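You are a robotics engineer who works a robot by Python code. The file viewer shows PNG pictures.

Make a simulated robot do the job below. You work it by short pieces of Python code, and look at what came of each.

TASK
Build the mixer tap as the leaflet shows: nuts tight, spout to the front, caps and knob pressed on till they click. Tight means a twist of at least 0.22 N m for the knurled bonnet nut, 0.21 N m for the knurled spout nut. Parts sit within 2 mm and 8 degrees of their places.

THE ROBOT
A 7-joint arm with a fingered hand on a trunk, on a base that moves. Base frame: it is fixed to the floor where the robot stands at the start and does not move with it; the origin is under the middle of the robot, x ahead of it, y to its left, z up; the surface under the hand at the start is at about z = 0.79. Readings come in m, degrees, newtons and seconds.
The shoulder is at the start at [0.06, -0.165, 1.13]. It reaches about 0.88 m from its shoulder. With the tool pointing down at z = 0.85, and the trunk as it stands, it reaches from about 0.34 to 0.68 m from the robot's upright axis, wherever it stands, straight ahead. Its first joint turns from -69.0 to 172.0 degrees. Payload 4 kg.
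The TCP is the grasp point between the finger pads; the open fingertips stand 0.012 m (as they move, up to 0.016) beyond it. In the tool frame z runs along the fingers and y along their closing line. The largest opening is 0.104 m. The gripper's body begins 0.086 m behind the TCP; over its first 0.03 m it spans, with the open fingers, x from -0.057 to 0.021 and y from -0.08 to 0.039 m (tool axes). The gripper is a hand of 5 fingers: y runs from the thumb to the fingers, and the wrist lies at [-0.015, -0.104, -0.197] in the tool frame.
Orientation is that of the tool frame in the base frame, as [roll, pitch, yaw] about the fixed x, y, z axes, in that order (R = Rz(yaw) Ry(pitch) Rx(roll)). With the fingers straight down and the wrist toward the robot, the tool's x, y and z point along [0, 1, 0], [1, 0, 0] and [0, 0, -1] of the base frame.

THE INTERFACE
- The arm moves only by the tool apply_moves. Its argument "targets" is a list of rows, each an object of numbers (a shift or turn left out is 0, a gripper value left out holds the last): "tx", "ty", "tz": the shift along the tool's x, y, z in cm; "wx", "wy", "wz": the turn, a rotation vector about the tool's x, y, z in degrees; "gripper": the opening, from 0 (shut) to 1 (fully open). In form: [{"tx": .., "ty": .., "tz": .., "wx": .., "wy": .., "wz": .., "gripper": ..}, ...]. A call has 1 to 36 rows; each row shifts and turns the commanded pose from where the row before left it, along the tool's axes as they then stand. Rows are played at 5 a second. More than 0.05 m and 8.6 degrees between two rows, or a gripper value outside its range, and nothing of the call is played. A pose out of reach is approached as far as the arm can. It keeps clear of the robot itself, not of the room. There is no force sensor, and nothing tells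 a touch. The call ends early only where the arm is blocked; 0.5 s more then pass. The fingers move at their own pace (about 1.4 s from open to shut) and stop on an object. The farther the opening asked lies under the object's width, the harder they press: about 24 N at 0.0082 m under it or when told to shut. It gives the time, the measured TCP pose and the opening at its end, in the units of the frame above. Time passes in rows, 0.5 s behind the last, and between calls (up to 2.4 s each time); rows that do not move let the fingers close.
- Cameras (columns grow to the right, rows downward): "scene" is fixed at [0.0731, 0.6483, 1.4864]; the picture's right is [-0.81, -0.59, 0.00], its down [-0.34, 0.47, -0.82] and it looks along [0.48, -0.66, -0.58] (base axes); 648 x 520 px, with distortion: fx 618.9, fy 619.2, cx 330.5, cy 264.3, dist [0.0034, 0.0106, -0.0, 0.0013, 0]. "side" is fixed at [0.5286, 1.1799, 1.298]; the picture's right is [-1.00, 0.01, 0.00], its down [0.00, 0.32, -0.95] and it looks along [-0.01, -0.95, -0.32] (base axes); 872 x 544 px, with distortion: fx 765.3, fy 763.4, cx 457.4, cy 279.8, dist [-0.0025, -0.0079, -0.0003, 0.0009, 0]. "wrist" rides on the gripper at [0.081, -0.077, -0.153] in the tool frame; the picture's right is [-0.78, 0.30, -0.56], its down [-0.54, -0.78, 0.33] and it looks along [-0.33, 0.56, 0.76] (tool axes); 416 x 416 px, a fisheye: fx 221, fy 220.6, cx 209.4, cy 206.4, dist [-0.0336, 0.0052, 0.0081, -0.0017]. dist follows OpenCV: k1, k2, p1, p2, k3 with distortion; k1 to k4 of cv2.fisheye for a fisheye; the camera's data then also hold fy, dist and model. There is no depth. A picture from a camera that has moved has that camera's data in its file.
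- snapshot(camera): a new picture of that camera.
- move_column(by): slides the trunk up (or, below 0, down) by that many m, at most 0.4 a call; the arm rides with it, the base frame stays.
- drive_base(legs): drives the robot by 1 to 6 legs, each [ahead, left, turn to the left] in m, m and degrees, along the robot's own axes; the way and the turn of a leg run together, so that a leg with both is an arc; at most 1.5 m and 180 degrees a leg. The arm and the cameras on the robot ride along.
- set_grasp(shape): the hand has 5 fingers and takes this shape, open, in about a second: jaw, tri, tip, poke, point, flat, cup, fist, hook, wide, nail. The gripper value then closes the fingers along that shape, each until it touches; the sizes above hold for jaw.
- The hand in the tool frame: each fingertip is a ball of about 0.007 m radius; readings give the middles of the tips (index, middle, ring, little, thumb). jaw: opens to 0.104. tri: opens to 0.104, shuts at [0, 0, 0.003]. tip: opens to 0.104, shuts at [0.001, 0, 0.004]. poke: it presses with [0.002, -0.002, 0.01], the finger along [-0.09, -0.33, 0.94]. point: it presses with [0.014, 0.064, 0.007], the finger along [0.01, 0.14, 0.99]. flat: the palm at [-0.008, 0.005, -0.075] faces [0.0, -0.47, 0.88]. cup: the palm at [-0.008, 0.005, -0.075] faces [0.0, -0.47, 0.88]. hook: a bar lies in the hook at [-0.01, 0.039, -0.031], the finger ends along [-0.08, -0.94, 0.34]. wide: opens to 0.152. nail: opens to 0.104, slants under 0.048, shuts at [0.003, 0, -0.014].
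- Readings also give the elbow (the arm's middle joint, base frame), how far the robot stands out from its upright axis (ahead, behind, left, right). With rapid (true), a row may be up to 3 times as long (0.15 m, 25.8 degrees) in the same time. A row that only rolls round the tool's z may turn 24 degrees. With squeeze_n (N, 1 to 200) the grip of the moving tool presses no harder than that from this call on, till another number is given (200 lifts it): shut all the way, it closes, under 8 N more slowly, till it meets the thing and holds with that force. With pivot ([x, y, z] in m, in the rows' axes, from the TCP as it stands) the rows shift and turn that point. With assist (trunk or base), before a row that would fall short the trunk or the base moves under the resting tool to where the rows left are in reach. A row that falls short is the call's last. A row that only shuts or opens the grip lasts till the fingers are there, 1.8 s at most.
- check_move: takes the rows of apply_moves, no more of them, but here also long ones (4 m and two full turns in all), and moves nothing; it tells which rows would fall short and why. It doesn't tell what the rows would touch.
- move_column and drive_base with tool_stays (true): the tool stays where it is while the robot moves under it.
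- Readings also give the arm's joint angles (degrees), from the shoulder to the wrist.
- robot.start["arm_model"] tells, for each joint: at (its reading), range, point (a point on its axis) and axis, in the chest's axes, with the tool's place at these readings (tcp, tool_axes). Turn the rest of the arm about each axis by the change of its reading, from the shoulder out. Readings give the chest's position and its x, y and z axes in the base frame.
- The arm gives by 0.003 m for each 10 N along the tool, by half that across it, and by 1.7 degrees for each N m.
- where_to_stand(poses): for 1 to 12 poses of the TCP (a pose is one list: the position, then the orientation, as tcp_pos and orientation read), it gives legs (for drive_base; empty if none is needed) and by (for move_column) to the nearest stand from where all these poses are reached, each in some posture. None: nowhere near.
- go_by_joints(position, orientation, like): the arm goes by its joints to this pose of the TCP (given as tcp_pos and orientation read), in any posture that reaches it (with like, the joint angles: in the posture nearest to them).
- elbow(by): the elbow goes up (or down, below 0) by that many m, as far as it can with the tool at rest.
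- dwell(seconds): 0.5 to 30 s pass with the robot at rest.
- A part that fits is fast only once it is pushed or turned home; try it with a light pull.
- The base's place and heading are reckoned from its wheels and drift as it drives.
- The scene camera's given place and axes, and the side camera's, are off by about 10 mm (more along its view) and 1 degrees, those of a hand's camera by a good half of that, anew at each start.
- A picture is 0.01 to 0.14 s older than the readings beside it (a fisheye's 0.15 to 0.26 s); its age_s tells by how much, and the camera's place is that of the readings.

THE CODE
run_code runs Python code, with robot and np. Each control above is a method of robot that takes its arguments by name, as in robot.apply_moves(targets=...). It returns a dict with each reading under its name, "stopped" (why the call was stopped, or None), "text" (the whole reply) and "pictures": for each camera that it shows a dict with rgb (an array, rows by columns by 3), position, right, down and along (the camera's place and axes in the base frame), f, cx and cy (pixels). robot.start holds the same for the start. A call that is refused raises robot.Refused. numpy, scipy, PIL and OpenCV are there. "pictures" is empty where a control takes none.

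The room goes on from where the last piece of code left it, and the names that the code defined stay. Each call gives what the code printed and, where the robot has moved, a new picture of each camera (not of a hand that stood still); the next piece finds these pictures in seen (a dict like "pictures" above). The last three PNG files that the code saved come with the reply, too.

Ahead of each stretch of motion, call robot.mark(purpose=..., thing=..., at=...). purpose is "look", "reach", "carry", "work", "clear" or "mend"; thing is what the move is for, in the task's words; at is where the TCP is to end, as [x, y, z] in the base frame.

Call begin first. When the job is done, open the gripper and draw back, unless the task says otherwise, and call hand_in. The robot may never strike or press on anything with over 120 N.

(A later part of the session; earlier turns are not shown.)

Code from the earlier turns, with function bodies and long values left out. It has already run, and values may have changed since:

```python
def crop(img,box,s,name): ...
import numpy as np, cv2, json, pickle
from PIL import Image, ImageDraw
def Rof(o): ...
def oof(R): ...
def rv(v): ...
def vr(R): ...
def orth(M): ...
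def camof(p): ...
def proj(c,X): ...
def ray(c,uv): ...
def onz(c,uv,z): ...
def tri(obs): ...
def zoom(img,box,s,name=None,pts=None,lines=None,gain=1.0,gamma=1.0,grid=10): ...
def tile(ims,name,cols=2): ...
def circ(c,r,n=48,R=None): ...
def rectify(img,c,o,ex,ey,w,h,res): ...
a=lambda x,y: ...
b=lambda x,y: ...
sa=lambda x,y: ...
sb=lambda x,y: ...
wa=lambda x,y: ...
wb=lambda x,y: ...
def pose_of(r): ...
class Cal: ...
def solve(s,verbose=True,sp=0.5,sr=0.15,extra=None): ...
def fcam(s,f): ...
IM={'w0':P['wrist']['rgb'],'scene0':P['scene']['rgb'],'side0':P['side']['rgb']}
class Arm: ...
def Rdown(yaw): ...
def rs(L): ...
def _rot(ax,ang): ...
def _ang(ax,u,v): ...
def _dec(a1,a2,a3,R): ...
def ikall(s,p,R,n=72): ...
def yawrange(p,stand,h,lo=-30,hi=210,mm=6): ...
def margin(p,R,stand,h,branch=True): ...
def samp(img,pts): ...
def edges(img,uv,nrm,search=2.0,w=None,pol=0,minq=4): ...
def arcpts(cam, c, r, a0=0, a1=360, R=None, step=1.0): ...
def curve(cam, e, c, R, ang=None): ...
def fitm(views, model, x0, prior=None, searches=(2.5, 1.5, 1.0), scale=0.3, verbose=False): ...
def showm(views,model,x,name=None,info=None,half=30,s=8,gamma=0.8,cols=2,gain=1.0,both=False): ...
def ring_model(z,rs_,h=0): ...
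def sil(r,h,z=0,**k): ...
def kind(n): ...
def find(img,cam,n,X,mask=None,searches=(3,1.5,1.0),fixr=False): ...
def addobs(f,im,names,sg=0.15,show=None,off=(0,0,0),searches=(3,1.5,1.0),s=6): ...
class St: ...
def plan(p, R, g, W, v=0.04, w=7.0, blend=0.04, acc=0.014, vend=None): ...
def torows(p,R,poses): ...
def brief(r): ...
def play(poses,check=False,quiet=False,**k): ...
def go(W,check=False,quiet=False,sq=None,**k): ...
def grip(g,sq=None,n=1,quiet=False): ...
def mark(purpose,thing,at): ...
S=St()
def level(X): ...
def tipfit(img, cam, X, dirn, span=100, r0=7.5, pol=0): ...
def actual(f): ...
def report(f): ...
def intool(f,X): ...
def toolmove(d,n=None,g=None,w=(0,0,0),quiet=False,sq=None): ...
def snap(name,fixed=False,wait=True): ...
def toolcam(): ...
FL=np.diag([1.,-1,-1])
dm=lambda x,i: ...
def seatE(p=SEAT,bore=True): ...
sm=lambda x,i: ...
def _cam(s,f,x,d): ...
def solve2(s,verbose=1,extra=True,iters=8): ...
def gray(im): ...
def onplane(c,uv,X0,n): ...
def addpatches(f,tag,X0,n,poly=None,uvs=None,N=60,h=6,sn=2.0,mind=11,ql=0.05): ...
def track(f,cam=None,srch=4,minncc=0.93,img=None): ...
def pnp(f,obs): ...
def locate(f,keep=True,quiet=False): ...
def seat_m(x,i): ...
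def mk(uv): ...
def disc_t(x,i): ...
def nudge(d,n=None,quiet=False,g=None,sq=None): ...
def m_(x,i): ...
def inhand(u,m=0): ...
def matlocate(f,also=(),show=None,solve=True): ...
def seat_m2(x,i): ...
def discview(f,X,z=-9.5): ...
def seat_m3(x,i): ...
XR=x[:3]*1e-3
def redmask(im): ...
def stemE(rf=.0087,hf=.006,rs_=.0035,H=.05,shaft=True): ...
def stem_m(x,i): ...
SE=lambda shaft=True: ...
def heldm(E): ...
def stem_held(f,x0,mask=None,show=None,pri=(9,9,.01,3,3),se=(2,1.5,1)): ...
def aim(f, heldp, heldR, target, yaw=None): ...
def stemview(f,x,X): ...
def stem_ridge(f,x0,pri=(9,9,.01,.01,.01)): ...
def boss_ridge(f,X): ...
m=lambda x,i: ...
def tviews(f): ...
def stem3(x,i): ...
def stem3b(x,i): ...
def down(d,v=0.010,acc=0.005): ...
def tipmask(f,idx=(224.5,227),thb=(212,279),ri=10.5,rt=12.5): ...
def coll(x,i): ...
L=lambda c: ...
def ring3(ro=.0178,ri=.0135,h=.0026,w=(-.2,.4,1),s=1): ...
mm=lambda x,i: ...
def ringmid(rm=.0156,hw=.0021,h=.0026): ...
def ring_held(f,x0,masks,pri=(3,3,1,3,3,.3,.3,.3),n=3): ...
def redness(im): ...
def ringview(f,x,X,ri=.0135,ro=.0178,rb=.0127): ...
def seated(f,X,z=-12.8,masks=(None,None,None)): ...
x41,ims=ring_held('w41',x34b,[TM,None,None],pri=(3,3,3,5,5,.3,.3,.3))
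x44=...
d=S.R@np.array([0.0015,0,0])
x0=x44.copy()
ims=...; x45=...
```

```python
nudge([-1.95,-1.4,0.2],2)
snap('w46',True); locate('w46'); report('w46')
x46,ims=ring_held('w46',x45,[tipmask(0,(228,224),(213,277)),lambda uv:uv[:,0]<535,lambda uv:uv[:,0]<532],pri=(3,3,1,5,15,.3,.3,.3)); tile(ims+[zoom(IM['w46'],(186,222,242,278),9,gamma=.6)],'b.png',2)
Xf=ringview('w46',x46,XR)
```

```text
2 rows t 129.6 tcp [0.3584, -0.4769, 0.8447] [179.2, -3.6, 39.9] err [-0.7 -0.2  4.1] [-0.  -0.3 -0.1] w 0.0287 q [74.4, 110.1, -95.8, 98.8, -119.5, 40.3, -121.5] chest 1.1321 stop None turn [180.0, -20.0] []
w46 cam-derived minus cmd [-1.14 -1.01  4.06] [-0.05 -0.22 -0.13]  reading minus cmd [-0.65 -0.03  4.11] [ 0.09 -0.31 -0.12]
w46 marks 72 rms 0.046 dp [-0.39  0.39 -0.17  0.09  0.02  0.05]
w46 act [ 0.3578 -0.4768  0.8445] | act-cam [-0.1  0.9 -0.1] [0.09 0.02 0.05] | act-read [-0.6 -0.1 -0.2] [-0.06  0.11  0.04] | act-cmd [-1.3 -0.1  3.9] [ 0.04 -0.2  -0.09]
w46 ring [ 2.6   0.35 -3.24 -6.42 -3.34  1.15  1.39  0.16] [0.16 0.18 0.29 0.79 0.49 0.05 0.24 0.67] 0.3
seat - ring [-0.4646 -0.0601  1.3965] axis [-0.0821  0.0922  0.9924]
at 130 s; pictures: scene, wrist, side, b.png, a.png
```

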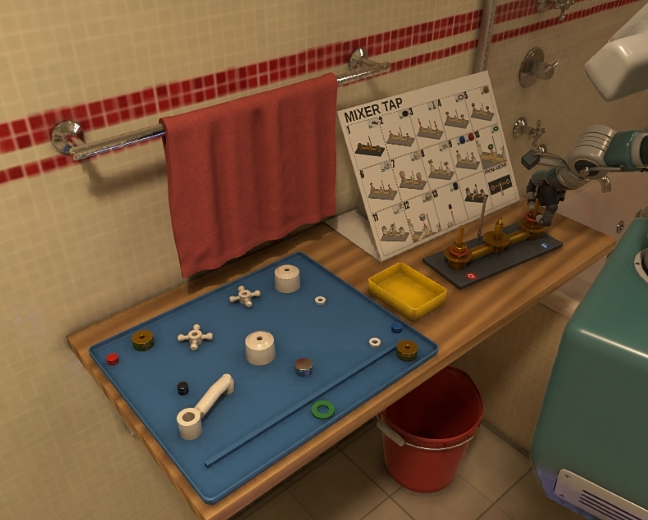

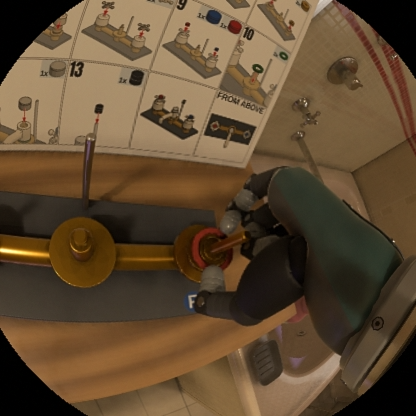

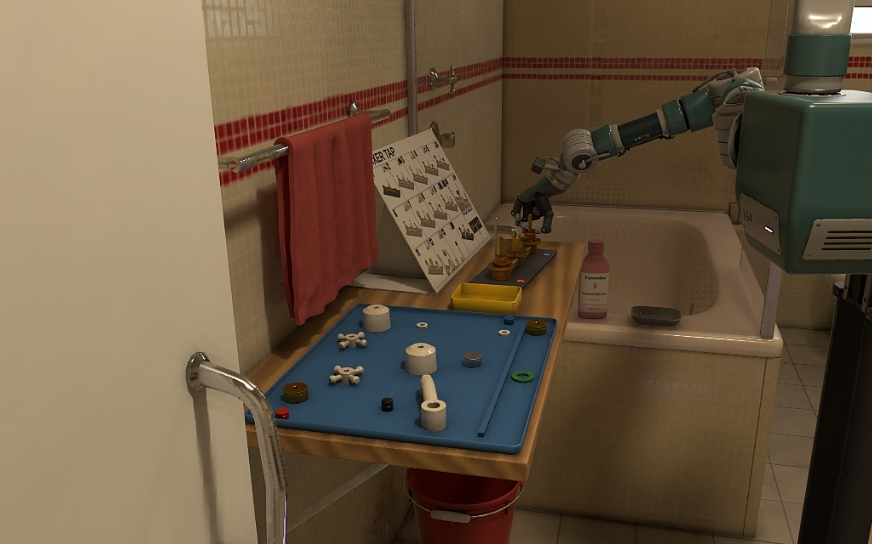

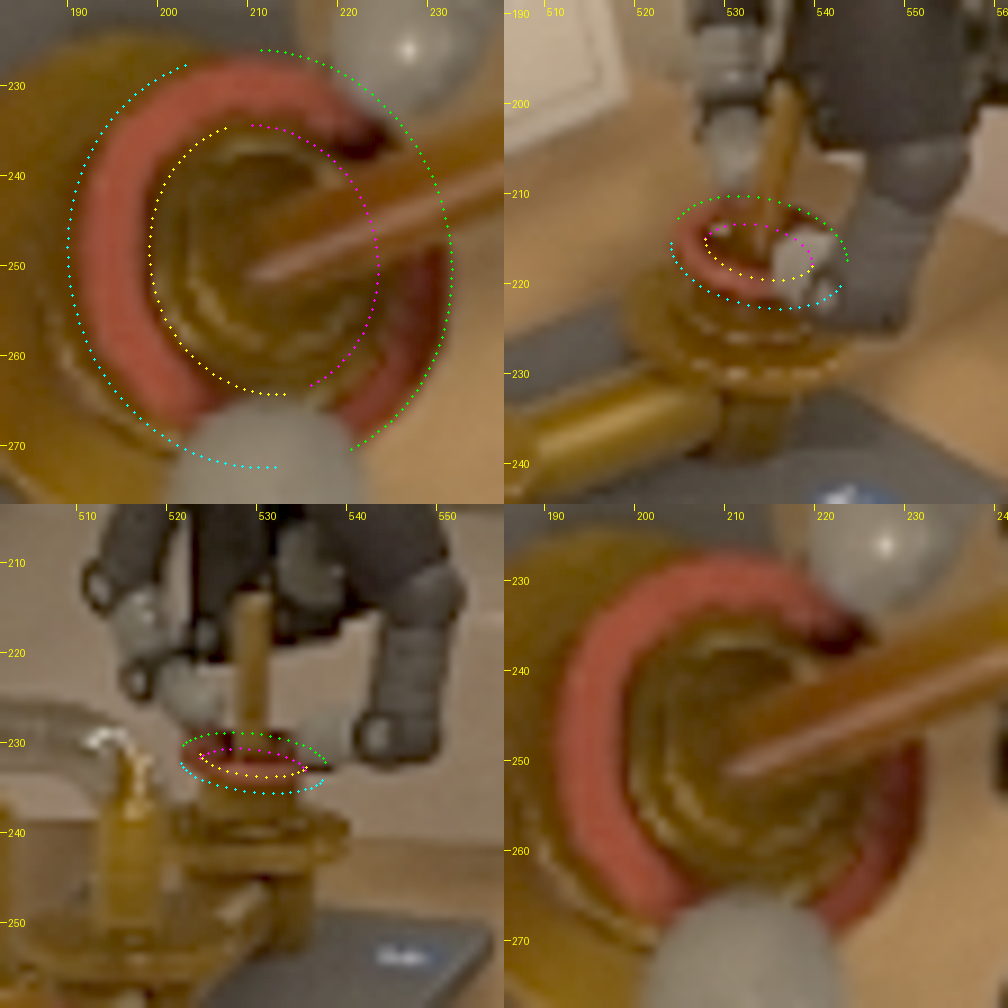

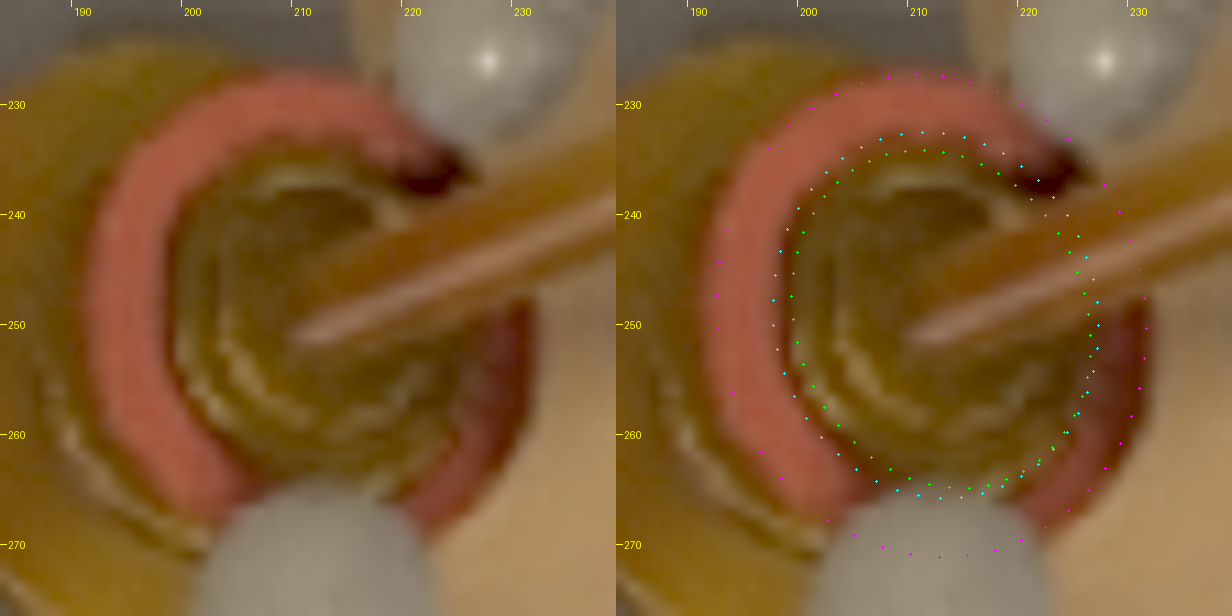

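```python
mark('carry','red ring',actual('w46')[0]+[0,0,-0.009])
d=np.array([-0.35,0.1,0])*1e-3
play([(S.p+d+[0,0,-z*1e-3],S.R,0) for z in(1.5,4)])
snap('w47',True); locate('w47'); report('w47')
Xf=ringview('w47',x46,XR)
tile(showm(tviews('w47'),ringmid(),x46,half=28,s=9,gamma=.6,both=True)[2:],'b.png',2)
```

```text
2 rows t 130.8 tcp [0.3581, -0.4768, 0.8437] [179.1, -3.6, 39.9] err [-0.6 -0.2  7.1] [-0.1 -0.4 -0.1] w 0.0292 q [74.3, 109.9, -96.1, 98.6, -119.9, 39.8, -121.0] chest 1.1314 stop None turn [180.0, -20.0] []
w47 cam-derived minus cmd [-0.69  0.19  6.62] [-0.09 -0.47 -0.13]  reading minus cmd [-0.6  -0.33  7.01] [-0.12 -0.37 -0.14]
w47 marks 74 rms 0.042 dp [-0.22 -0.25  0.01 -0.01  0.04  0.03]
w47 act [ 0.3578 -0.4769  0.8434] | act-cam [-0.2 -0.5  0.2] [-0.01  0.04  0.03] | act-read [-0.3  0.  -0.2] [ 0.02 -0.06  0.04] | act-cmd [-0.9 -0.3  6.8] [-0.1  -0.43 -0.1 ]
seat - ring [-0.5154  0.0248  2.4901] axis [-0.086   0.0946  0.9918]
at 131 s; pictures: scene, wrist, side, a.png, b.png
```

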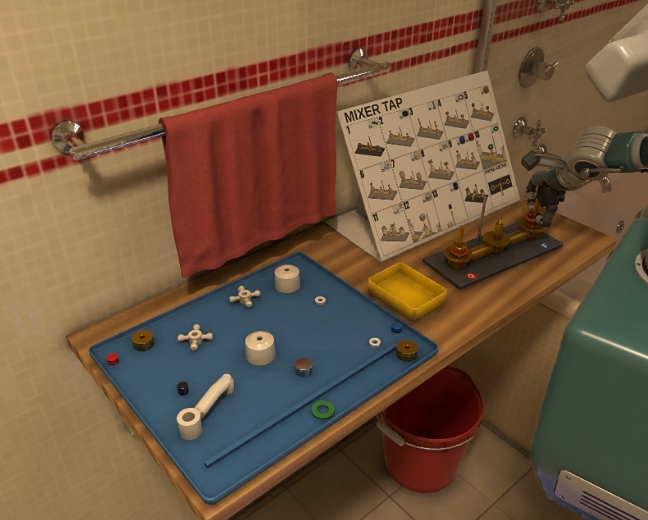

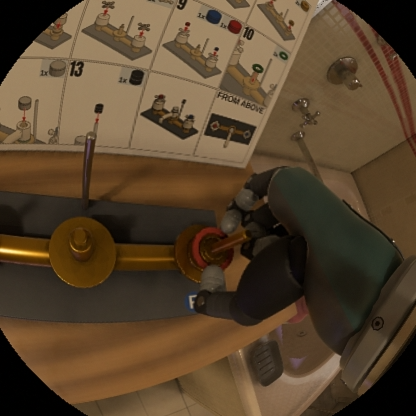

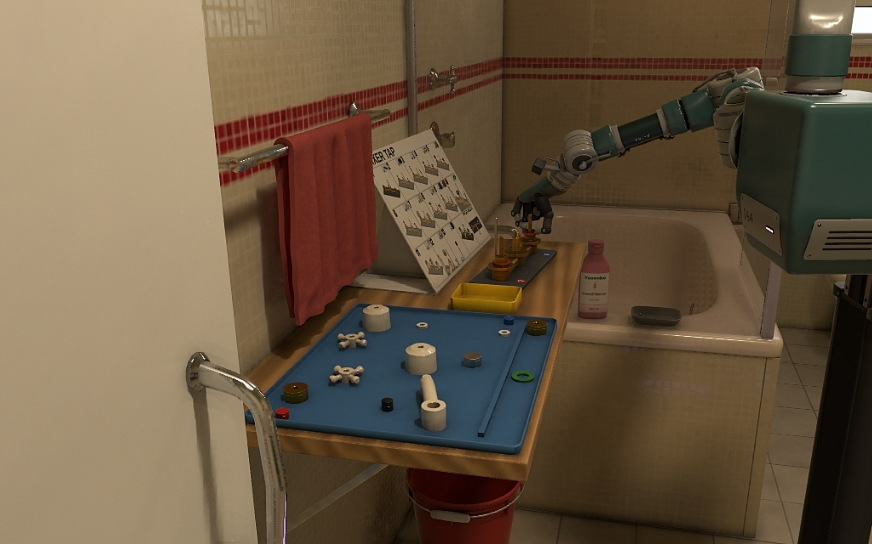

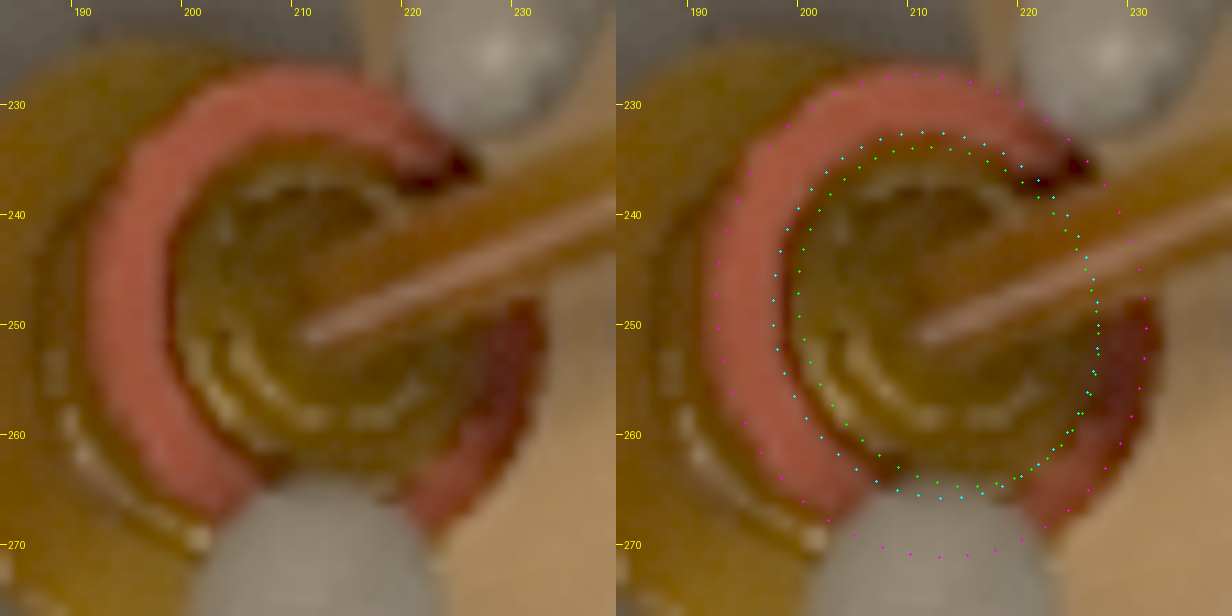

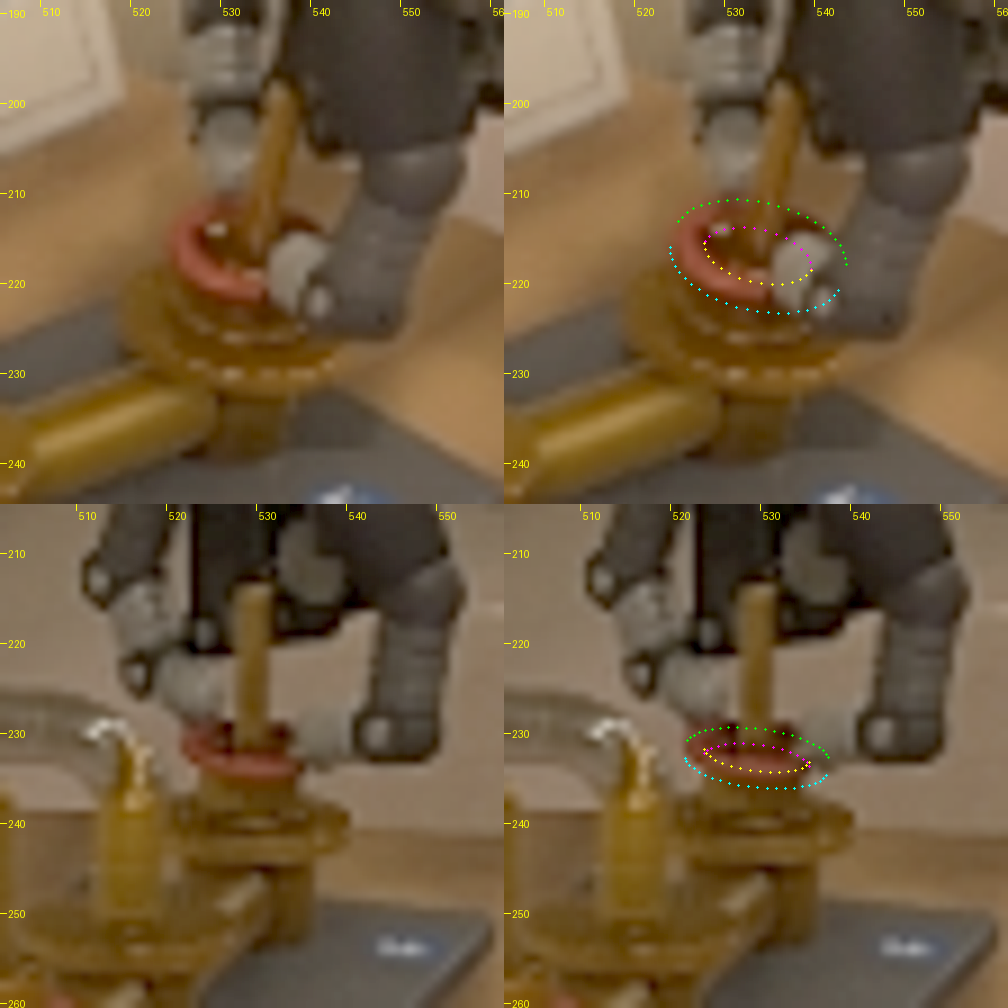

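View /workdir/runs/start0/lib5.py

```text
     1	
     2	def _rot(ax,ang):
     3	    return Rot.from_rotvec(np.asarray(ang)[...,None]*ax).as_matrix()
     4	def _ang(ax,u,v):
     5	    u=u-(u@ax)[...,None]*ax; v=v-(v@ax)[...,None]*ax
     6	    return np.arctan2(np.cross(u,v)@ax,(u*v).sum(-1))
     7	def _dec(a1,a2,a3,R):
     8	    t=R@a3; out=[]
     9	    A=(a1@a3)-(a1@a2)*(a2@a3); B=a1@np.cross(a2,a3); Cc=t@a1-(a1@a2)*(a2@a3)
    10	    ph=np.arctan2(B,A); d=np.arccos(np.clip(Cc/np.hypot(A,B),-1,1))
    11	    w=np.cross(a3,a2); w/=np.linalg.norm(w)
    12	    for sg in(1,-1):
    13	        t2=ph+sg*d; R2=_rot(a2,t2); t1=_ang(a1,R2@a3,t); R1=_rot(a1,t1)
    14	        R3=np.swapaxes(R1@R2,-1,-2)@R; t3=_ang(a3,np.broadcast_to(w,t.shape),R3@w)
    15	        out.append(np.degrees(np.stack([t1,t2,t3],-1)))
    16	    return out
    17	def ikall(s,p,R,n=72):
    18	    if not hasattr(s,'tab'):
    19	        s.E=np.arange(8,144.01,0.25); s.tab=np.array([np.linalg.norm(s.P[3]+rv(s.A[3]*(e-s.q0[3]))@(s.P[5]-s.P[3])-s.P[1]) for e in s.E])
    20	    Rt=R@s.R.T; W=p+Rt@(s.P[5]-s.tcp); d=W-s.P[1]; L=np.linalg.norm(d)
    21	    if L>s.tab[0] or L<s.tab[-1]: return np.zeros((0,7)),np.zeros(0),np.zeros((0,3))
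    22	    e=np.interp(L,s.tab[::-1],s.E[::-1]); R4=rv(s.A[3]*(e-s.q0[3])); w=s.P[3]+R4@(s.P[5]-s.P[3])-s.P[1]
    23	    u=w/np.linalg.norm(w); v=d/L; c=np.cross(u,v); Ra=Rot.from_rotvec(c/max(np.linalg.norm(c),1e-9)*np.arctan2(np.linalg.norm(c),u@v)).as_matrix()
    24	    Rs=_rot(v,np.linspace(-np.pi,np.pi,n,endpoint=False))@Ra
    25	    Rw=np.swapaxes(Rs@R4,-1,-2)@Rt; Q=[];El=[]
    26	    for a in _dec(*s.A[:3],Rs):
    27	        for b in _dec(*s.A[4:],Rw):
    28	            Q.append(np.concatenate([a+s.q0[:3],np.full((n,1),e),b+s.q0[4:]],1)); El.append(s.P[1]+Rs@(s.P[3]-s.P[1]))
    29	    Q=np.concatenate(Q); mid=s.rng.mean(1); Q=(Q-mid+180)%360-180+mid
    30	    m=np.minimum(Q-s.rng[:,0],s.rng[:,1]-Q).min(1)
    31	    return Q,m,np.concatenate(El)
    32	Arm.ikall=ikall
    33	def margin(p,R,stand,h,branch=True):
    34	    Rb=rv([0,0,stand[2]]); o=np.array([stand[0],stand[1],h])
    35	    Q,m,E=arm.ikall(Rb.T@(np.array(p)-o),Rb.T@R,48)
    36	    if len(m)==0: return -99,None
    37	    ok=(E[:,1]<-0.12)|(E[:,0]>0.25)
    38	    ok&=(E[:,2]+h>0.9)
    39	    if branch: ok&=(Q[:,5]>0)&(Q[:,2]<60)
    40	    m=np.where(ok,m,-99); i=m.argmax(); return m[i],Q[i]
    41	def yawrange(p,stand,h,lo=-30,hi=210,mm=6):
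    42	    return [y for y in range(lo,hi+1,15) if margin(p,Rdown(y),stand,h)[0]>mm]
    43	
```

View /workdir/runs/start0/lib6.py

```text
     1	
     2	from scipy.ndimage import map_coordinates, gaussian_filter1d
     3	def samp(img,pts):
     4	    p=np.asarray(pts,np.float32); sh=p.shape[:-1]
     5	    o=cv2.remap(img.astype(np.float32),p[...,0].reshape(sh[0],-1),p[...,1].reshape(sh[0],-1),cv2.INTER_CUBIC,borderMode=cv2.BORDER_REPLICATE)
     6	    return o.reshape(sh+(3,))
     7	def edges(img,uv,nrm,search=2.0,w=None,pol=0,minq=4):
     8	    t=np.arange(-search-1.0,search+1.01,0.125)
     9	    tg=np.stack([-nrm[:,1],nrm[:,0]],1)
    10	    pr=sum(samp(img,uv[:,None,:]+o*tg[:,None,:]+t[None,:,None]*nrm[:,None,:]) for o in(-.5,0,.5))/3
    11	    g=gaussian_filter1d(pr,3.5,axis=1,order=1)*8
    12	    if pol in(2,-2): m=-np.sign(pol)*gaussian_filter1d(pr@np.array([.4,.4,.2]),5,axis=1,order=2)*64
    13	    elif w is None and pol==0: m=np.linalg.norm(g,axis=2)
    14	    else:
    15	        w=np.array([.577,.577,.577]) if w is None else np.array(w)/np.linalg.norm(w)
    16	        m=g@w; m=np.abs(m) if pol==0 else m*pol
    17	    pk=(m[:,1:-1]>m[:,:-2])&(m[:,1:-1]>=m[:,2:])&(np.abs(t[1:-1])<=search)
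    18	    sc=np.where(pk,m[:,1:-1]*np.exp(-0.5*(t[1:-1]/search)**2),-1); i=sc.argmax(1)+1; k=np.arange(len(uv))
    19	    a,b,c=m[k,i-1],m[k,i],m[k,i+1]; d=t[i]+0.125*0.5*(a-c)/np.where(np.abs(a-2*b+c)<1e-9,1,a-2*b+c)
    20	    ok=(sc.max(1)>0)&(b>minq)&(uv>2).all(1)&(uv[:,0]<img.shape[1]-3)&(uv[:,1]<img.shape[0]-3)
    21	    return d,b,ok
    22	def arcpts(cam,c,r,a0=0,a1=360,R=None,step=1.0):
    23	    # angles from the side that faces the camera, anticlockwise from above
    24	    R=np.eye(3) if R is None else R; c=np.asarray(c,float)
    25	    v=R.T@(cam['pos']-c); az=np.arctan2(v[1],v[0])
    26	    n=max(5,int(np.radians(a1-a0)*r/np.linalg.norm(v)*cam['fx']/step))
    27	    return az+np.radians(np.linspace(a0,a1,n,endpoint=(a1-a0<360)))
    28	def curve(cam,e,c,R,ang=None):
    29	    # e: dict(r,z,a=(a0,a1)) circle; or dict(r,z=(z0,z1),side=+-1) outline of a cylinder
    30	    c=np.asarray(c,float)
    31	    if 'side' in e:
    32	        z0,z1=e['z']; v=R.T@(cam['pos']-c); az=np.arctan2(v[1],v[0])+e['side']*np.arccos(min(1,e['r']/np.hypot(v[0],v[1])))
    33	        if ang is None:
    34	            L=np.linalg.norm(proj(cam,c+R@[0,0,z0])-proj(cam,c+R@[0,0,z1])); ang=np.linspace(0,1,max(3,int(L)))
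    35	        z=z0+(z1-z0)*ang; n=np.array([np.cos(az),np.sin(az),0]); X=c+(e['r']*n+z[:,None]*[0,0,1])@R.T
    36	        T=np.tile(R[:,2],(len(X),1)); N=np.tile(R@n,(len(X),1))
    37	    else:
    38	        if ang is None: ang=arcpts(cam,c+R@[0,0,e['z']],e['r'],*e.get('a',(0,360)),R=R)
    39	        n=np.stack([np.cos(ang),np.sin(ang),0*ang],1); X=c+(e['r']*n+[0,0,e['z']])@R.T
    40	        T=np.stack([-n[:,1],n[:,0],0*ang],1)@R.T; N=n@R.T
    41	    uv=proj(cam,X); tg=proj(cam,X+1e-5*T)-uv; tg/=np.linalg.norm(tg,axis=1)[:,None]
    42	    nr=np.stack([tg[:,1],-tg[:,0]],1); sg=np.sign(((proj(cam,X+1e-5*N)-uv)*nr).sum(1)); nr*=sg[:,None]
    43	    return uv,nr,ang
    44	def fitm(views,model,x0,prior=None,searches=(2.5,1.5,1.0),scale=0.3,verbose=False):
    45	    # views: list of (img,cam[,mask]); model(x,i)->(centre,R,[edge dicts]); x in mm or degrees
    46	    x=np.array(x0,float); x0=x.copy()
    47	    for se in searches:
    48	        D=[]
    49	        for i,v in enumerate(views):
    50	            c,R,E=model(x,i)
    51	            for j,e in enumerate(E):
    52	                uv,nr,ang=curve(v[1],e,e.get('c',c),R); d,q,ok=edges(v[0],uv,nr,min(se,e.get('s',9)),e.get('w'),e.get('pol',0),e.get('q',4))
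    53	                if len(v)>2 and v[2] is not None: ok&=v[2](uv)
    54	                if ok.sum(): D.append((i,j,ang[ok],(uv+d[:,None]*nr)[ok],np.clip(q[ok]/15,0.3,1)*e.get('wt',1)))
    55	        def res(x,raw=False):
    56	            r=[];M={}
    57	            for i,j,ang,p,w in D:
    58	                if i not in M: M[i]=model(x,i)
    59	                c,R,E=M[i]; uv,nr,_=curve(views[i][1],E[j],E[j].get('c',c),R,ang); r.append(((p-uv)*nr).sum(1)*(1 if raw else w))
    60	            if raw: return r
    61	            if prior is not None: r.append(0.3*(x-x0)/np.array(prior,float))
    62	            return np.concatenate(r)
    63	        o=least_squares(res,x,loss='cauchy',f_scale=scale,diff_step=None,x_scale=1.0); x=o.x
    64	    rr=res(x,True); al=np.concatenate(rr); sd=np.sqrt(np.diag(np.linalg.pinv(o.jac.T@o.jac)))*0.4
    65	    info=dict(rms=1.48*np.median(np.abs(al)),n=len(al),sd=sd,D=D,per=[(d[0],d[1],len(r),round(float(np.median(r)),2)) for d,r in zip(D,rr)])
    66	    return x,info
    67	def showm(views,model,x,name=None,info=None,half=30,s=8,gamma=0.8,cols=2,gain=1.0,both=False):
    68	    ims=[]
    69	    for i,v in enumerate(views):
    70	        c,R,E=model(np.array(x,float),i); L=[curve(v[1],e,e.get('c',c),R)[0] for e in E]; A=np.concatenate(L); m=(A.min(0)+A.max(0))/2
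    71	        box=(m[0]-half,m[1]-half,m[0]+half,m[1]+half); box=[int(round(b)) for b in box]
    72	        if both: ims.append(zoom(v[0],box,s,gamma=gamma,gain=gain))
    73	        ims.append(zoom(v[0],box,s,lines=L,gamma=gamma,gain=gain))
    74	    if name: tile(ims,name,min(cols,len(ims)))
    75	    return ims
    76	I3=np.eye(3)
    77	
```

View /workdir/runs/start0/lib7.py

```text
     1	
     2	RED=(1,0,-.3); GRN=(0,1,-.2); BLU=(-.5,.2,1); YEL=(1,.3,-.6)
     3	def sil(r,h,z=0,**k): return [dict(r=r,z=z,a=(100,260),**k),dict(r=r,z=z-h,a=(-80,80),**k)]+([dict(r=r,z=(z-h*.85,z-h*.15),side=s,**k) for s in(1,-1)] if h>0.006 else [])
     4	FEAT={
     5	 'disc':([7.5],lambda p:sil(p[0],.004,pol=1)),
     6	 'ring':([17,12.7],lambda p:[dict(r=p[0],z=0,w=RED,pol=-1),dict(r=p[1],z=0,w=RED,pol=1)]),
     7	 'green':([16,8.3],lambda p:[dict(r=p[0],z=0,w=GRN,pol=-1),dict(r=p[1],z=0,w=GRN,pol=1)]),
     8	 'wash':([9,4],lambda p:[dict(r=p[0],z=0,pol=-1),dict(r=p[1],z=0,pol=1)]),
     9	 'shroud':([4.2],lambda p:[dict(r=p[0],z=0,pol=1)]),
    10	 'cross':([4.2],lambda p:[dict(r=p[0],z=0,pol=1)]),
    11	 'spout':([8.3,16],lambda p:[dict(r=p[0],z=0,pol=1),dict(r=p[1],z=0,pol=-1)]),
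    12	 'nut':([16],lambda p:[dict(r=p[0],z=0,w=RED,pol=-1)]),
    13	}
    14	def kind(n): return n[:-1] if n[-1] in 'ABLR' and n[:-1] in FEAT else n
    15	def find(img,cam,n,X,mask=None,searches=(3,1.5,1.0),fixr=False):
    16	    r0,fn=FEAT[kind(n)]
    17	    m=lambda x,i:(np.array([x[0]*1e-3,x[1]*1e-3,X[2]]),I3,fn(np.array(x[2:])*1e-3))
    18	    x,inf=fitm([(img,cam,mask)],m,[X[0]*1e3,X[1]*1e3]+list(r0),prior=[50,50]+[.02 if fixr else .5]*len(r0),searches=searches)
    19	    return np.array([x[0]*1e-3,x[1]*1e-3,X[2]]),x,inf,m
    20	def addobs(f,im,names,sg=0.15,show=None,off=(0,0,0),searches=(3,1.5,1.0),s=6):
    21	    cam=cal.cam(f); ims=[]; out={}
    22	    for n in names:
    23	        try: X,x,inf,m=find(IM[im],cam,n,cal.pts[n]+np.array(off),searches=searches)
    24	        except Exception as e: print(n,'failed',e); continue
    25	        cal.obs=[o for o in cal.obs if not(o[0]==f and o[1]==n)]; cal.obs.append((f,n,tuple(proj(cam,X)),sg))
    26	        out[n]=(((X-cal.pts[n])[:2]*1e3).round(1).tolist(),x[2:].round(2).tolist(),round(inf['rms'],2))
    27	        if show: ims+=showm([(IM[im],cam)],m,x,half=24,s=s)
    28	    print(f,out)
    29	    if show: tile(ims,show,4)
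    30	
```

View /workdir/runs/start0/lib8.py

```text
     1	
     2	from scipy.spatial.transform import Slerp
     3	def plan(p,R,g,W,v=0.04,w=7.0,blend=0.04,acc=0.014,vend=None):
     4	    # W: list of (pos,R or None,grip or None); returns poses of the rows
     5	    Ps=[np.array(p,float)];Rs=[R];Gs=[g]
     6	    for q in W:
     7	        Ps.append(np.array(q[0],float)); Rs.append(Rs[-1] if len(q)<2 or q[1] is None else q[1]); Gs.append(Gs[-1] if len(q)<3 or q[2] is None else q[2])
     8	    k=v/w; L=[max(1e-6,np.hypot(np.linalg.norm(Ps[i+1]-Ps[i]),k*np.linalg.norm(vr(Rs[i].T@Rs[i+1])))) for i in range(len(W))]
     9	    S=np.concatenate([[0],np.cumsum(L)]); sl=Slerp(S,Rot.from_matrix(np.array(Rs))); Pa=np.array(Ps)
    10	    def lin(s): 
    11	        s=min(max(s,0),S[-1]); return np.array([np.interp(s,S,Pa[:,j]) for j in range(3)]),sl(s).as_matrix(),float(np.interp(s,S,Gs))
    12	    def at(s):
    13	        for i in range(1,len(S)-1):
    14	            b=min(blend,L[i-1]*.5,L[i]*.5)
    15	            if abs(s-S[i])<b:
    16	                u=(s-S[i]+b)/(2*b); A=lin(S[i]-b+u*b); B=lin(S[i]+u*b)
    17	                return A[0]*(1-u)+B[0]*u,A[1]@rv(u*vr(A[1].T@B[1])),A[2]*(1-u)+B[2]*u
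    18	        return lin(s)
    19	    for n in range(1,400):
    20	        i=np.arange(n); sp=np.minimum(v,np.minimum((i+.6)*acc,(n-i-.4)*acc*(1 if vend is None else vend)))
    21	        if sp.sum()>=S[-1]: break
    22	    ss=np.cumsum(sp)*S[-1]/sp.sum()
    23	    return [at(s) for s in ss]
    24	def torows(p,R,poses):
    25	    rows=[]
    26	    for q,Rq,g in poses:
    27	        t=R.T@(q-p)*100; w=vr(R.T@Rq)
    28	        rows.append(dict(tx=float(t[0]),ty=float(t[1]),tz=float(t[2]),wx=float(w[0]),wy=float(w[1]),wz=float(w[2]),gripper=float(np.clip(g,0,1)))); p,R=q,Rq
    29	    return rows
    30	def brief(r):
    31	    p,R=pose_of(r); e=(p-S.p)*1e3
    32	    return f"t {r['t']} tcp {r['tcp_pos']} {r['orientation']} err {e.round(1)} {vr(R@S.R.T).round(1)} w {r['width']} q {r['joint angles']} chest {r['chest position'][2]} stop {r['stopped']} turn {r.get('joints allow a turn about the tool'+chr(39)+'s z of')}"
    33	def play(poses,check=False,quiet=False,**k):
    34	    rows=torows(S.p,S.R,poses); r=None
    35	    if check:
    36	        c=robot.check_move(targets=rows[:36]); print('check:',c['text']); return c
    37	    for i in range(0,len(rows),36):
    38	        r=robot.apply_moves(targets=rows[i:i+36],**k); S.r=r
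    39	        S.p,S.R,S.g=poses[min(i+36,len(rows))-1]
    40	        S.log.append(dict(cmd=(S.p.copy(),S.R.copy(),S.g),r={a:b for a,b in r.items() if a!='pictures'},cam=camof(r['pictures']['wrist']) if 'wrist' in r.get('pictures',{}) else None))
    41	        first=r['text'].split('\n')
    42	        odd=[l for l in first if l.split(':')[0] not in('t','tcp_pos','orientation','width','shape','fingertips','joint angles','elbow','trunk travel left (down, up)','robot x, y, heading','stands out','chest position','chest axes',"joints allow a turn about the tool's z of")]
    43	        if not quiet or odd or r['stopped']: print(len(rows),'rows',brief(r),odd)
    44	        if r['stopped']: raise RuntimeError('stopped: '+str(r['stopped']))
    45	    return r
    46	def go(W,check=False,quiet=False,sq=None,**k):
    47	    kw={} if sq is None else dict(squeeze_n=sq)
    48	    return play(plan(S.p,S.R,S.g,W,**k),check,quiet,**kw)
    49	def grip(g,sq=None,n=1,quiet=False):
    50	    kw={} if sq is None else dict(squeeze_n=sq)
    51	    return play([(S.p,S.R,g)]*n,False,quiet,**kw)
    52	def mark(purpose,thing,at): robot.mark(purpose=purpose,thing=thing,at=[float(round(v,4)) for v in at])
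    53	def snap(name,fixed=False,wait=True):
    54	    if wait: S.r=robot.dwell(seconds=0.5)
    55	    s=robot.snapshot(camera='wrist')['pictures']['wrist']; IM[name]=s['rgb']; r=S.r
    56	    RAW[name]=dict(r={a:b for a,b in r.items() if a!='pictures'},cam=camof(s),cmd=(S.p.copy(),S.R.copy(),S.g))
    57	    c=RAW[name]['cam']; R=c['R']@cal.wR.T; p=c['pos']-R@cal.wp; pr,Rr=pose_of(r)
    58	    print(name,'cam-derived minus cmd',((p-S.p)*1e3).round(2),vr(R@S.R.T).round(2),' reading minus cmd',((pr-S.p)*1e3).round(2),vr(Rr@S.R.T).round(2))
    59	    cal.frames[name]=((p+pr)/2,R); cal.fs[name]=[.7,.7,.7,.12,.12,.12]
    60	    if fixed:
    61	        for k in('scene','side'): IM[k+name]=robot.snapshot(camera=k)['pictures'][k]['rgb']
    62	
```

```python
import inspect
print(S.p,S.g,vr(S.R@Rdown(40).T)); report('w47'); report('w46')
print('x46',x46)
Xf=ringview('w47',x46,XR)
import shutil; shutil.copy('a.png','b.png')
Image.fromarray(IM['w47']).resize((832,832),Image.BICUBIC).save('c.png')
seated('w47',XR,z=0)
```

```text
[ 0.3587 -0.4766  0.8366] 0 [ 1.7486 -2.9701  0.    ]
w47 act [ 0.3578 -0.4769  0.8434] | act-cam [-0.2 -0.5  0.2] [-0.01  0.04  0.03] | act-read [-0.3  0.  -0.2] [ 0.02 -0.06  0.04] | act-cmd [-0.9 -0.3  6.8] [-0.1  -0.43 -0.1 ]
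w46 act [ 0.3578 -0.4768  0.8445] | act-cam [-0.1  0.9 -0.1] [0.09 0.02 0.05] | act-read [-0.6 -0.1 -0.2] [-0.06  0.11  0.04] | act-cmd [-1.3 -0.1  3.9] [ 0.04 -0.2  -0.09]
x46 [ 2.6021  0.3457 -3.2355 -6.4177 -3.339   1.149   1.3903  0.1569]
seat - ring [-0.5154  0.0248  2.4901] axis [-0.086   0.0946  0.9918]
at 131 s; pictures: b.png, c.png, a.png
```

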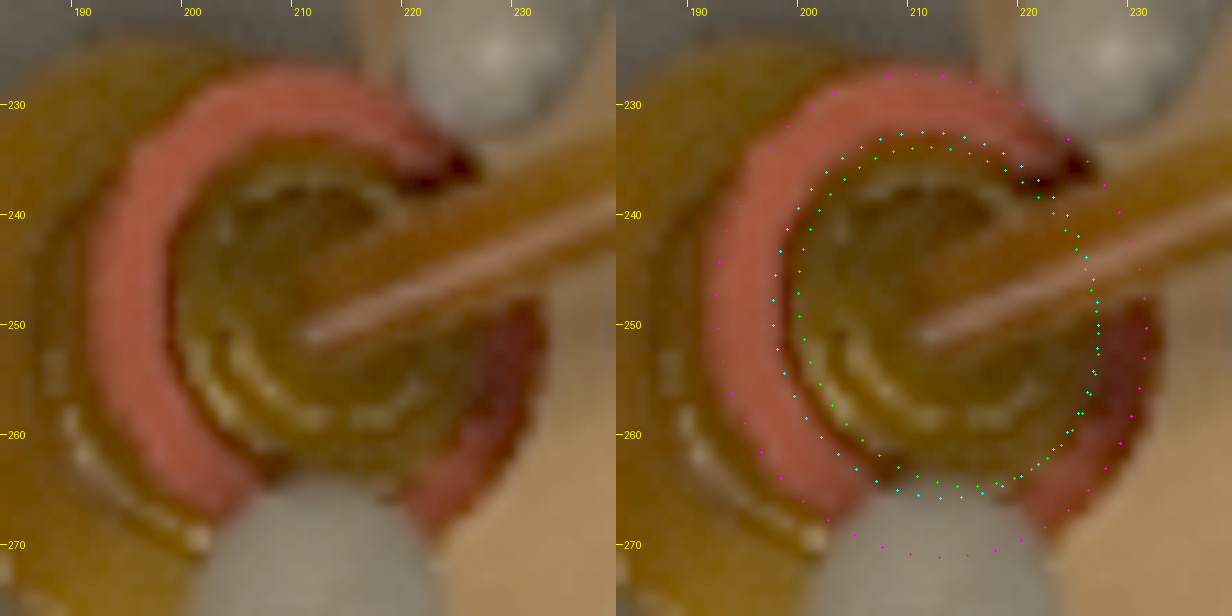

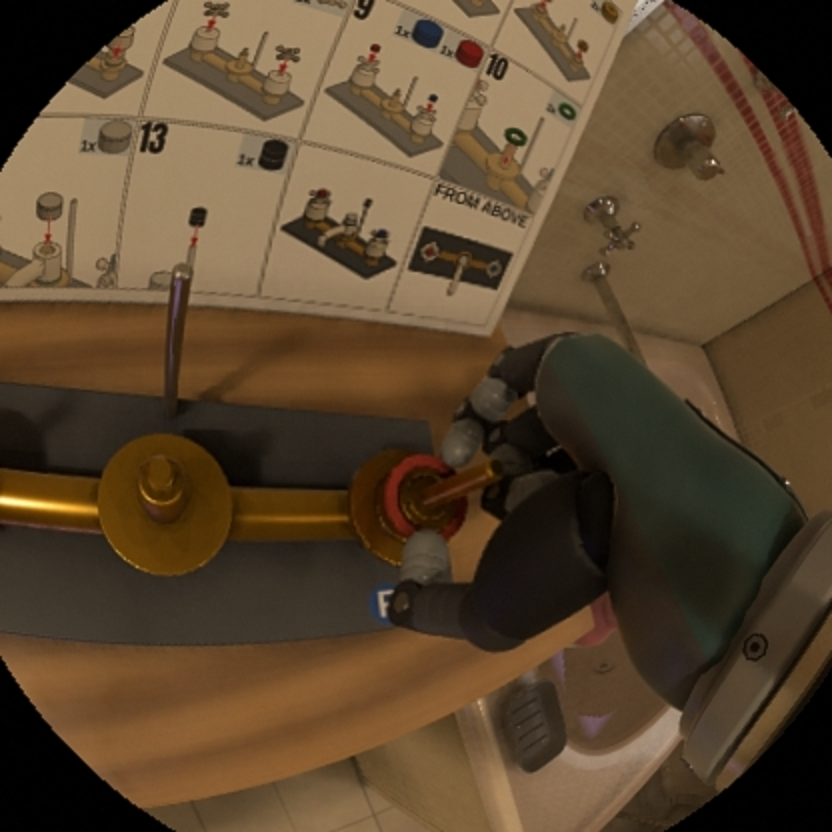

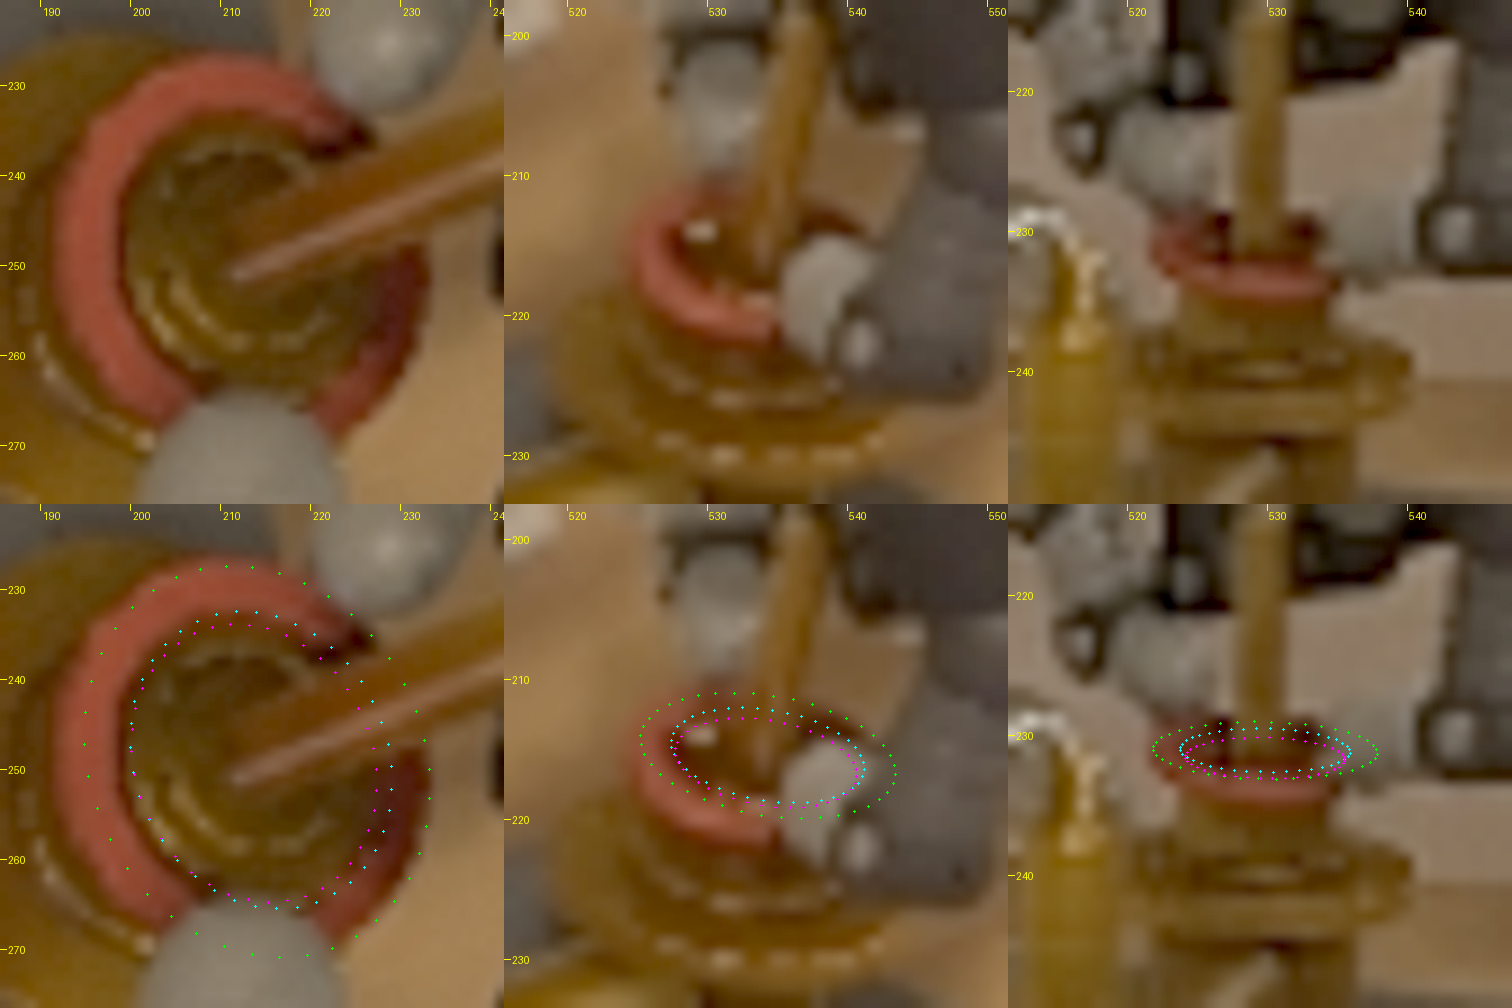

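```python
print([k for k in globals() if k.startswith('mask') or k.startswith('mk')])
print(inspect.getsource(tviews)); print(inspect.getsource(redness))
def mk1(uv): return ~(((uv[:,1]>260)&(uv[:,0]>203)&(uv[:,0]<222))|((uv[:,0]>219)&(uv[:,1]<249)))
def mk2(uv): return (uv[:,0]<534)&(uv[:,1]>212)
def mk3(uv): return (uv[:,1]>232)
x47,ims=ring_held('w47',x46,(mk1,mk2,mk3),pri=(3,3,2,10,10,.3,.3,.3),n=2)
tile(ims,'a.png',3)
pa,Ra=actual('w47'); Xf=pa+Ra@(x47[:3]*1e-3); Rf=Ra@rv([x47[3],x47[4],0])@FL
print('ring-seat',(Xf-XR)*1e3,Rf[:,2])
for az in range(0,360,30):
    n=np.array([np.cos(np.radians(az)),np.sin(np.radians(az)),0]); n=n-Rf[:,2]*(n@Rf[:,2]); n/=np.linalg.norm(n)
    P=Xf+n*.0135-Rf[:,2]*.0013-XR; print(az,round(np.hypot(*P[:2])*1e3,2),round(P[2]*1e3,2))
```

```text
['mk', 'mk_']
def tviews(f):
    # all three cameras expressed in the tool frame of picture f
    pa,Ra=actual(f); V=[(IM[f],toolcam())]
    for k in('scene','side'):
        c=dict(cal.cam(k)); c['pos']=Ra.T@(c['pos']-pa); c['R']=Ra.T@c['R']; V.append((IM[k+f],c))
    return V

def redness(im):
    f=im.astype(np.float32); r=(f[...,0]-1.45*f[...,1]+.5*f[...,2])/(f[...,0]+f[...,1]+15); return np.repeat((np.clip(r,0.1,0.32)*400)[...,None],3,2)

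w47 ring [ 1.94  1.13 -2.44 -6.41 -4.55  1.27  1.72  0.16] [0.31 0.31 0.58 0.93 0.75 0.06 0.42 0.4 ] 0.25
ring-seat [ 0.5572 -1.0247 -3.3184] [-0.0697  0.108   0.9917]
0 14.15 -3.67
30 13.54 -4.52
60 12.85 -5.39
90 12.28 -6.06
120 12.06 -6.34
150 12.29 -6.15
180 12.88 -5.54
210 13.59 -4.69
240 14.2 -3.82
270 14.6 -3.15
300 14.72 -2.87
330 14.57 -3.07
at 131 s; pictures: a.png
```

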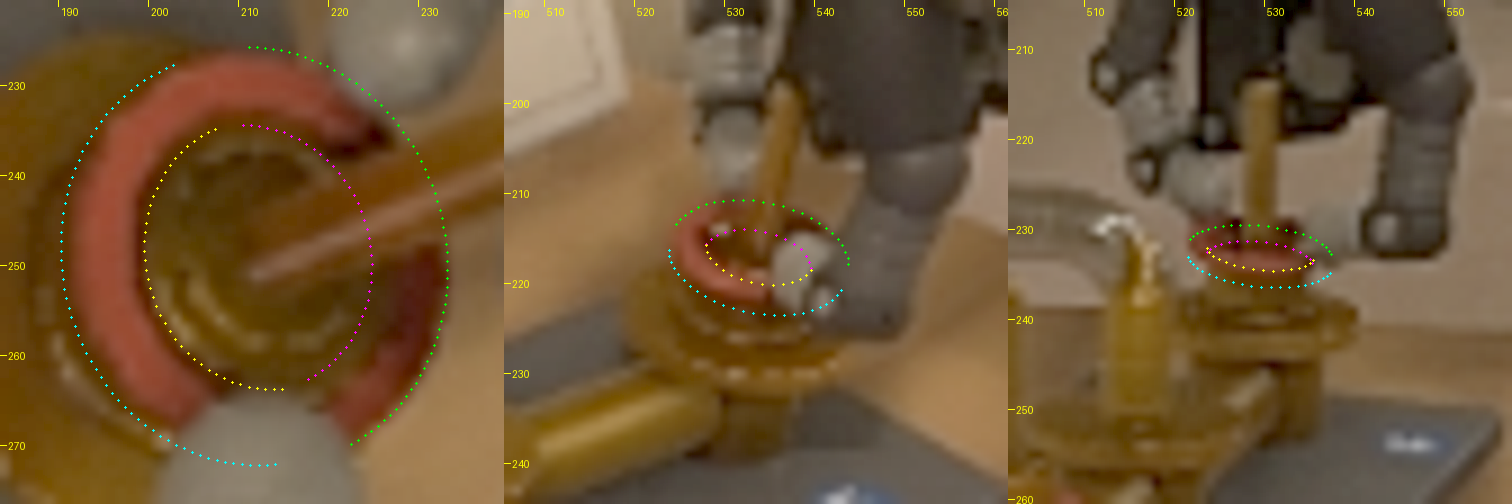

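```python
mark('carry','red ring',XR+[0,0,-.015])
p=S.p.copy()
play([(p+[0,-.0002,.0015],S.R,0),(p+[0,-.0008,.0028],S.R,0),(p+[0,-.0013,.0028],S.R,0),(p+[0,-.0013,.0012],S.R,0),(p+[0,-.0013,-.0005],S.R,0)])
snap('w48',True); locate('w48'); report('w48'); seated('w48',XR,z=-3)
```

```text
5 rows t 132.6 tcp [0.359, -0.4776, 0.8405] [179.3, -3.5, 40.0] err [0.3 0.3 4.4] [-0.  -0.2 -0. ] w 0.0289 q [74.0, 109.5, -96.4, 98.0, -119.7, 39.4, -121.1] chest 1.1308 stop None turn [170.0, -10.0] []
w48 cam-derived minus cmd [-0.15 -0.04  2.64] [ 0.12 -0.26 -0.12]  reading minus cmd [0.3  0.27 4.51] [ 0.03 -0.24 -0.12]
w48 marks 69 rms 0.047 dp [-0.33 -0.72 -0.1  -0.07  0.07  0.06]
w48 act [ 0.3584 -0.4785  0.8396] | act-cam [-0.1 -0.6  0.8] [-0.07  0.07  0.06] | act-read [-0.6 -0.9 -1. ] [0.01 0.04 0.06] | act-cmd [-0.3 -0.6  3.5] [ 0.04 -0.2  -0.06]
at 133 s; pictures: scene, wrist, side, a.png
```

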